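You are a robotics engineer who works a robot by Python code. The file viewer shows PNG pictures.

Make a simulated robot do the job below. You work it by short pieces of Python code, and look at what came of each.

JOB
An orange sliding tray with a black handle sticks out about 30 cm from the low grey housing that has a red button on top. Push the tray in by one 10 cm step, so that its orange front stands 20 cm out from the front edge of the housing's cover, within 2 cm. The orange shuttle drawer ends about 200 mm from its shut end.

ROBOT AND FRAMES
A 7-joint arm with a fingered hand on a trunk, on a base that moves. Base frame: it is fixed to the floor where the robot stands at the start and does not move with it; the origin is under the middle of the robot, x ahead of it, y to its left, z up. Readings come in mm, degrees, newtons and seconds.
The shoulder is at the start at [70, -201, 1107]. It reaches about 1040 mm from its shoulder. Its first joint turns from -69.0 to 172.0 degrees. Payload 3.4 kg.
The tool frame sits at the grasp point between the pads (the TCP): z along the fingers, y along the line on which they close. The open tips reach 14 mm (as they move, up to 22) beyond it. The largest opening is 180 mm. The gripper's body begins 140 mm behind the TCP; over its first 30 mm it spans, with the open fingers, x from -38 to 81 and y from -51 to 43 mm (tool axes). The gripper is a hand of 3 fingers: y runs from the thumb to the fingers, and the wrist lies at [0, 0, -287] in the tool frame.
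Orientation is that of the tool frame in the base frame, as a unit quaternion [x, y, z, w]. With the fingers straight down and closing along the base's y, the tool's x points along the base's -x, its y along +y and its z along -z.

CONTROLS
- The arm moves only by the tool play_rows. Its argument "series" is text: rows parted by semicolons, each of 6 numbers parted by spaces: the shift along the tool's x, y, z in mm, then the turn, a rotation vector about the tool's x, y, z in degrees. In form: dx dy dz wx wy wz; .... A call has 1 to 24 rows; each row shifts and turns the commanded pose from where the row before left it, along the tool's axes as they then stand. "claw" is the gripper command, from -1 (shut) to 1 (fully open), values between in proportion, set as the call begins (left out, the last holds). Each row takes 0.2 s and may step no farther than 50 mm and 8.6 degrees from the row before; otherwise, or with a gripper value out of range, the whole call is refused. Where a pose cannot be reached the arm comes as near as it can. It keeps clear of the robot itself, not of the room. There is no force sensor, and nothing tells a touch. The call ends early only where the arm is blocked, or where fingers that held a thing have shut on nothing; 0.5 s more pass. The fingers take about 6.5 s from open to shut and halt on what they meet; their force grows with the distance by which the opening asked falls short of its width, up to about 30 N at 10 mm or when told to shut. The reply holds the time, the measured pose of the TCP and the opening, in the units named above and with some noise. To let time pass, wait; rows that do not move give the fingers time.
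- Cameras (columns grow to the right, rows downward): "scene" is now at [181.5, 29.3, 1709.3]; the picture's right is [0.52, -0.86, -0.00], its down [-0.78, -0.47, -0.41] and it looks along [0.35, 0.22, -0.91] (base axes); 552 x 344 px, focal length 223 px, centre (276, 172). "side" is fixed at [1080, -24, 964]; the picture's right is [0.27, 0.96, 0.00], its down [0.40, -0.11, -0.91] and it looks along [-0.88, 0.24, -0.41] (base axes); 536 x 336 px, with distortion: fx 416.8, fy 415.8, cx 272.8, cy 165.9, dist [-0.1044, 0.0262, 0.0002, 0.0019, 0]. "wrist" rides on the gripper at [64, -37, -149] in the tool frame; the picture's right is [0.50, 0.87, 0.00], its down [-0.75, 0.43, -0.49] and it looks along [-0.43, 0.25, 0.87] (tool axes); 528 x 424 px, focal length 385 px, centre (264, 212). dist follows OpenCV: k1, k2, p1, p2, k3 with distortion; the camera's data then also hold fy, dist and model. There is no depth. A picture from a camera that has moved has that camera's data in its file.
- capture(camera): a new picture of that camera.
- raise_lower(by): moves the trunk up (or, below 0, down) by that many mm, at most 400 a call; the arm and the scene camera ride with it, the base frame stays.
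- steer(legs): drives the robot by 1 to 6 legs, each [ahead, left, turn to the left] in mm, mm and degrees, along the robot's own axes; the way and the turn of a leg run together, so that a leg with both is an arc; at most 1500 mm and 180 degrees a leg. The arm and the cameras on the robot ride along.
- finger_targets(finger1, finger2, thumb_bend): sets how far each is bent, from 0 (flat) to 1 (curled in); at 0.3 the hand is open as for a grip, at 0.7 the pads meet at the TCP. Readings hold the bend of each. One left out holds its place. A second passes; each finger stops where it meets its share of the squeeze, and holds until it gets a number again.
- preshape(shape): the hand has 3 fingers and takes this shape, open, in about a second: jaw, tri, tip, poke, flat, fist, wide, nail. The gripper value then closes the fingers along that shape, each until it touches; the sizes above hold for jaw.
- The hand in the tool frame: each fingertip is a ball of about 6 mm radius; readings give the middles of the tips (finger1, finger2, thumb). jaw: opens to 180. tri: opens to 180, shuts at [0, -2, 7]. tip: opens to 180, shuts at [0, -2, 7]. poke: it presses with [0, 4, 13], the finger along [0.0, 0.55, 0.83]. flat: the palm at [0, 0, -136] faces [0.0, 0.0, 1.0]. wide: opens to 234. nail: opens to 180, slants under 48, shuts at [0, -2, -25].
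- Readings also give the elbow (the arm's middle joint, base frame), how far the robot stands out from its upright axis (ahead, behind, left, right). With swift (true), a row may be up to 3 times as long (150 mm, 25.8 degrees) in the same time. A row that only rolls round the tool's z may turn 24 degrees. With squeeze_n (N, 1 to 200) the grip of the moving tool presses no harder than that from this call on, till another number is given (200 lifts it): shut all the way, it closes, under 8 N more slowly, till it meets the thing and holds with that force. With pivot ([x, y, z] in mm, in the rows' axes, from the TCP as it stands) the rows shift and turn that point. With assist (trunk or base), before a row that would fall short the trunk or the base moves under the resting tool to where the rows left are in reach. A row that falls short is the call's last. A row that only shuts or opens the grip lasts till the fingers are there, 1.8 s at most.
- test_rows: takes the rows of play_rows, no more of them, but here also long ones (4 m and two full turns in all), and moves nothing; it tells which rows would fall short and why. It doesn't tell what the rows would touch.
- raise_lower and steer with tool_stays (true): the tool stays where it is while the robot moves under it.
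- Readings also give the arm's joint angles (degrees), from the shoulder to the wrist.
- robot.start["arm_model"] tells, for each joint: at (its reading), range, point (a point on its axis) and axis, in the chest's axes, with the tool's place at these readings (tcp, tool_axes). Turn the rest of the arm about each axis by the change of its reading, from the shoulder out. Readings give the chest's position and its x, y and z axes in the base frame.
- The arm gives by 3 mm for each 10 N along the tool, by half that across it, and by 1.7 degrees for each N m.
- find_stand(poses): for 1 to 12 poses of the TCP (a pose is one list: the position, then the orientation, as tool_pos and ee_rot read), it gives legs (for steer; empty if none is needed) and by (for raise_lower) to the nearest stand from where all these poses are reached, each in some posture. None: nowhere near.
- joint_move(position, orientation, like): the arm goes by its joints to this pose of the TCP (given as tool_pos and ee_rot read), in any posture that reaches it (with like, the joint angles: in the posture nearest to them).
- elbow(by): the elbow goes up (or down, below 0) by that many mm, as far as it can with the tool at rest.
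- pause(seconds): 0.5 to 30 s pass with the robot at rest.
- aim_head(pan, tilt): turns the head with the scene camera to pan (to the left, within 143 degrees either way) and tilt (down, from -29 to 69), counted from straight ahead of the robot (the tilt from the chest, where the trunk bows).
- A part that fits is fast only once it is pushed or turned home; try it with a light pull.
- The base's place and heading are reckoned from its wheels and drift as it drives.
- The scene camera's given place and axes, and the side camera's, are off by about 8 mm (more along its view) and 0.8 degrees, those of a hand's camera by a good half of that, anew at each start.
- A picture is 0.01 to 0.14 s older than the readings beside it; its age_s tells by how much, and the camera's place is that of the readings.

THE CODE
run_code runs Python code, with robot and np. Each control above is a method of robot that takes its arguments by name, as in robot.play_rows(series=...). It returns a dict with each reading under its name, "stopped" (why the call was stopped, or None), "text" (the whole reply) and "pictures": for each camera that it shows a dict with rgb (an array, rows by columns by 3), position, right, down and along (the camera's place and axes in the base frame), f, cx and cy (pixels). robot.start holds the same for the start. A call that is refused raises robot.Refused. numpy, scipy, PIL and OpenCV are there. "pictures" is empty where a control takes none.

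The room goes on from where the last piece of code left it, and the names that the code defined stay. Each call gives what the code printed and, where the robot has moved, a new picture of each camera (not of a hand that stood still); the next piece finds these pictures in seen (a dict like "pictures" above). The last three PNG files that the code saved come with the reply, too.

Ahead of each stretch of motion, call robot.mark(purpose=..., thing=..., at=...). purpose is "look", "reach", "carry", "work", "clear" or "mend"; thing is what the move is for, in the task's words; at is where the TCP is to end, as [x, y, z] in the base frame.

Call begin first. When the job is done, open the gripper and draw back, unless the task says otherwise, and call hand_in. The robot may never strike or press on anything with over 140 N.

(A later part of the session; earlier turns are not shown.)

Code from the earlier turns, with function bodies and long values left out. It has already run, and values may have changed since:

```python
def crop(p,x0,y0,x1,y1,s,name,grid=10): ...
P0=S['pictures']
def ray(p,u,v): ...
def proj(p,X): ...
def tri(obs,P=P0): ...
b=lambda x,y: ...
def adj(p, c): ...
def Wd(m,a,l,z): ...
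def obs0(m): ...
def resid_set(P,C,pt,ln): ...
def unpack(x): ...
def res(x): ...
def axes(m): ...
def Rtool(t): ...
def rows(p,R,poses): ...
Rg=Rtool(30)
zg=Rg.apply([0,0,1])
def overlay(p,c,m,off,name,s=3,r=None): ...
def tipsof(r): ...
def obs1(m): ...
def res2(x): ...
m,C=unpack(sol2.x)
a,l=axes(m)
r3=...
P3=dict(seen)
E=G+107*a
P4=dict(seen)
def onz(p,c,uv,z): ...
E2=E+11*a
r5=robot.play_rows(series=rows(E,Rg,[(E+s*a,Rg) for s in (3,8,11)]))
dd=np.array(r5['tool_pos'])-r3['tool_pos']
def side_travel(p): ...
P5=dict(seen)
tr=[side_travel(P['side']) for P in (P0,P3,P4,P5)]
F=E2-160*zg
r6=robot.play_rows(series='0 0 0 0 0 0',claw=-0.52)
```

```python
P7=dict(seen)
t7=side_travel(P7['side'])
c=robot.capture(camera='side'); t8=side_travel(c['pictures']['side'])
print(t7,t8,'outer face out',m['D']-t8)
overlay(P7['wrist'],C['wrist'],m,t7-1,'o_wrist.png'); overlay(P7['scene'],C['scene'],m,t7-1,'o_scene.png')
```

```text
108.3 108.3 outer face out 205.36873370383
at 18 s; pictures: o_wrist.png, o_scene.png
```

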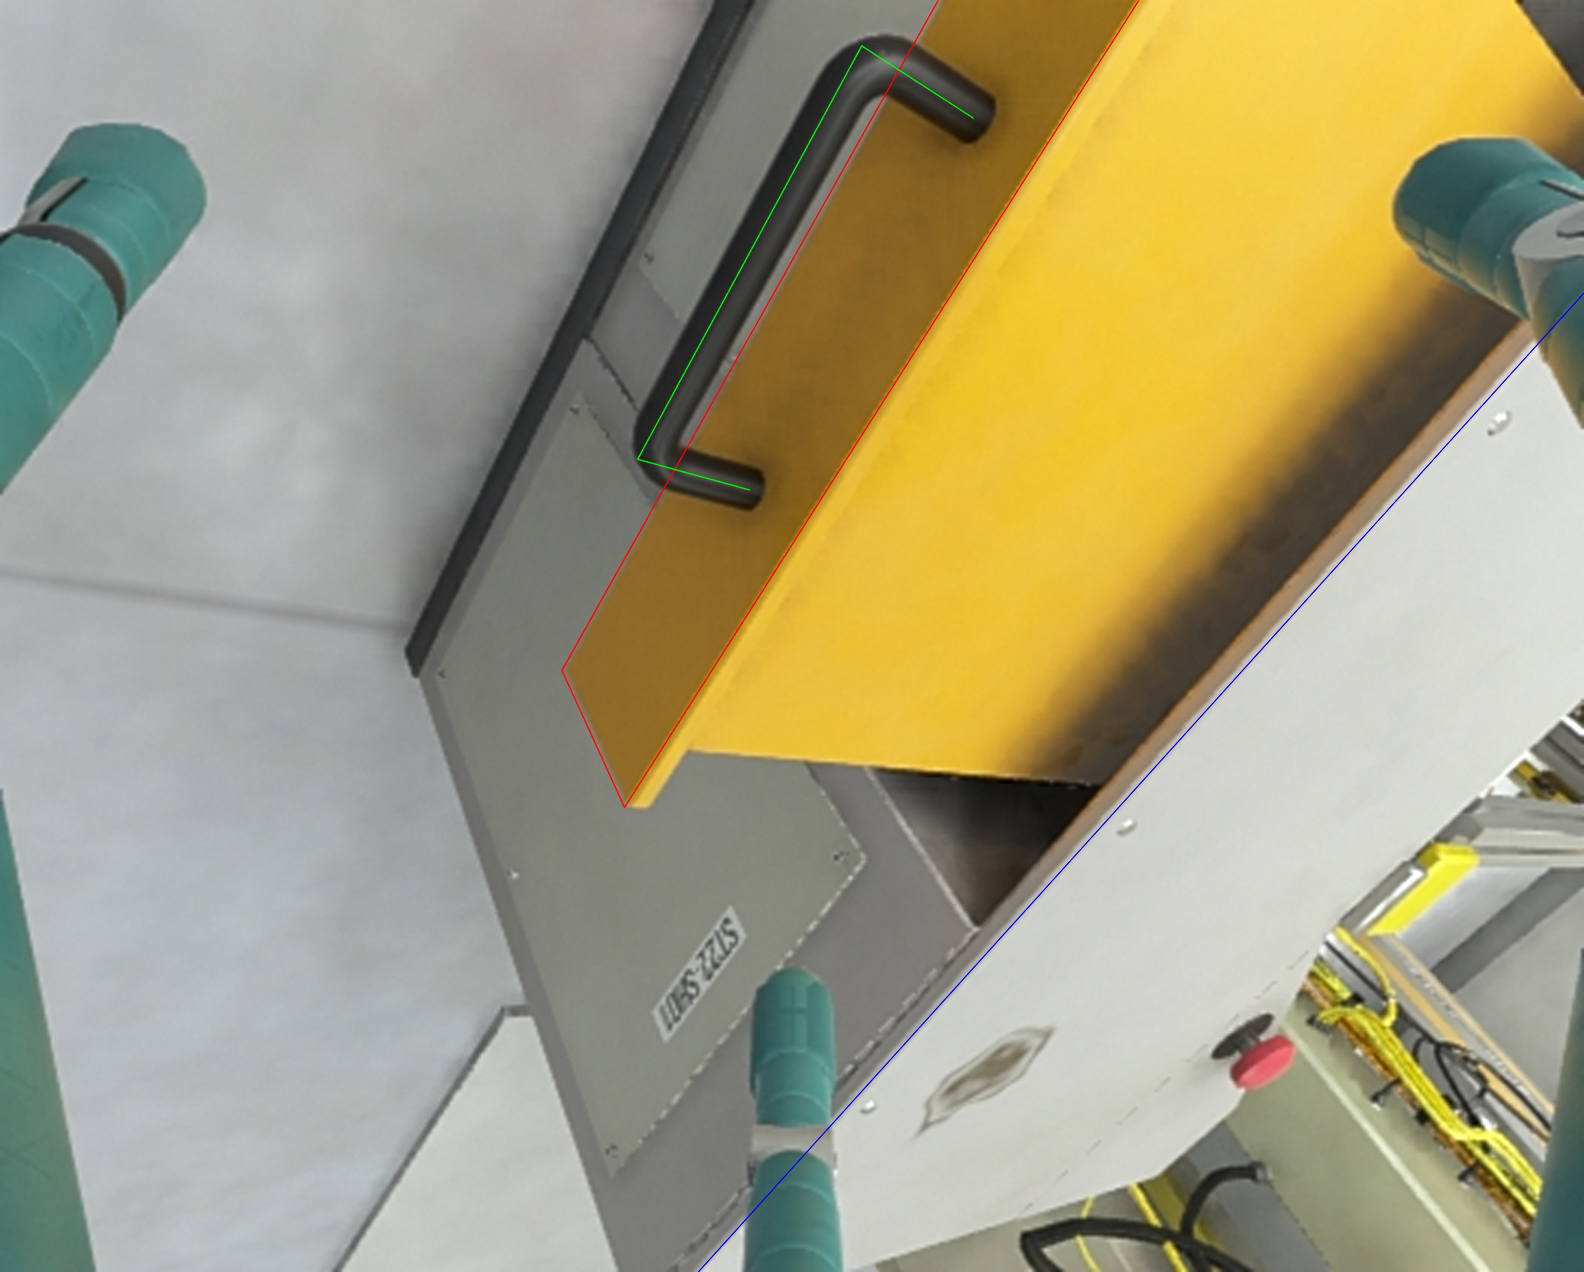

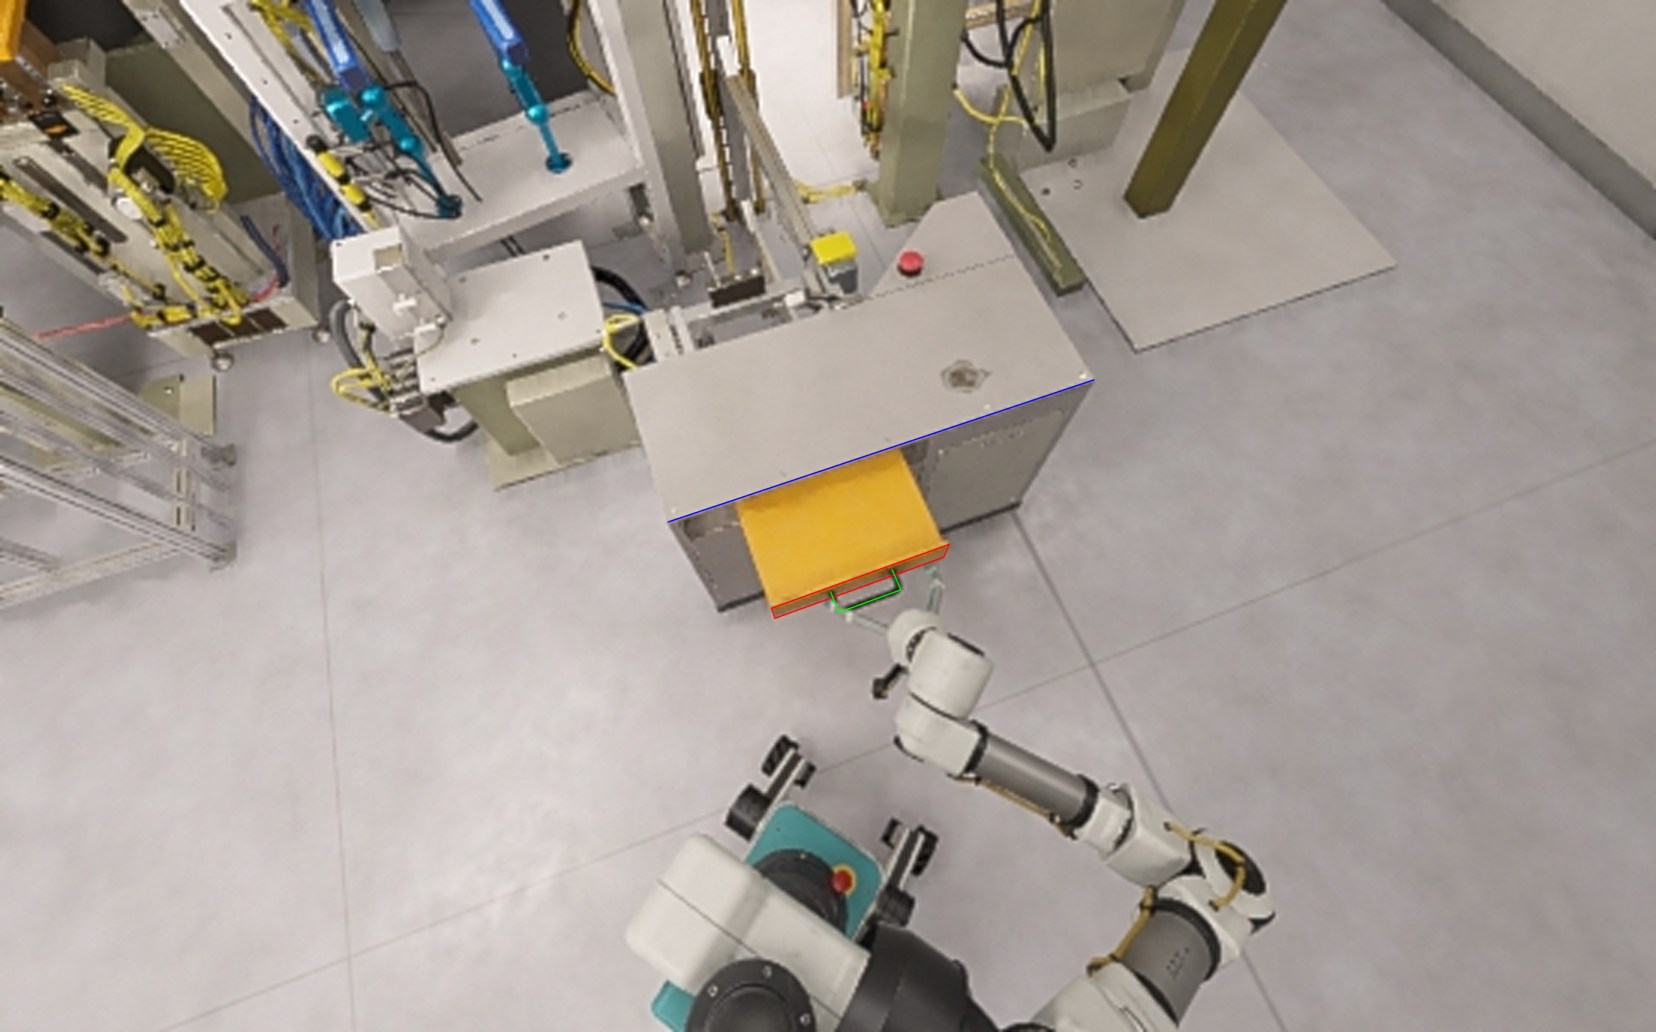

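Request:
hand_in()

```text
Handed in.
```

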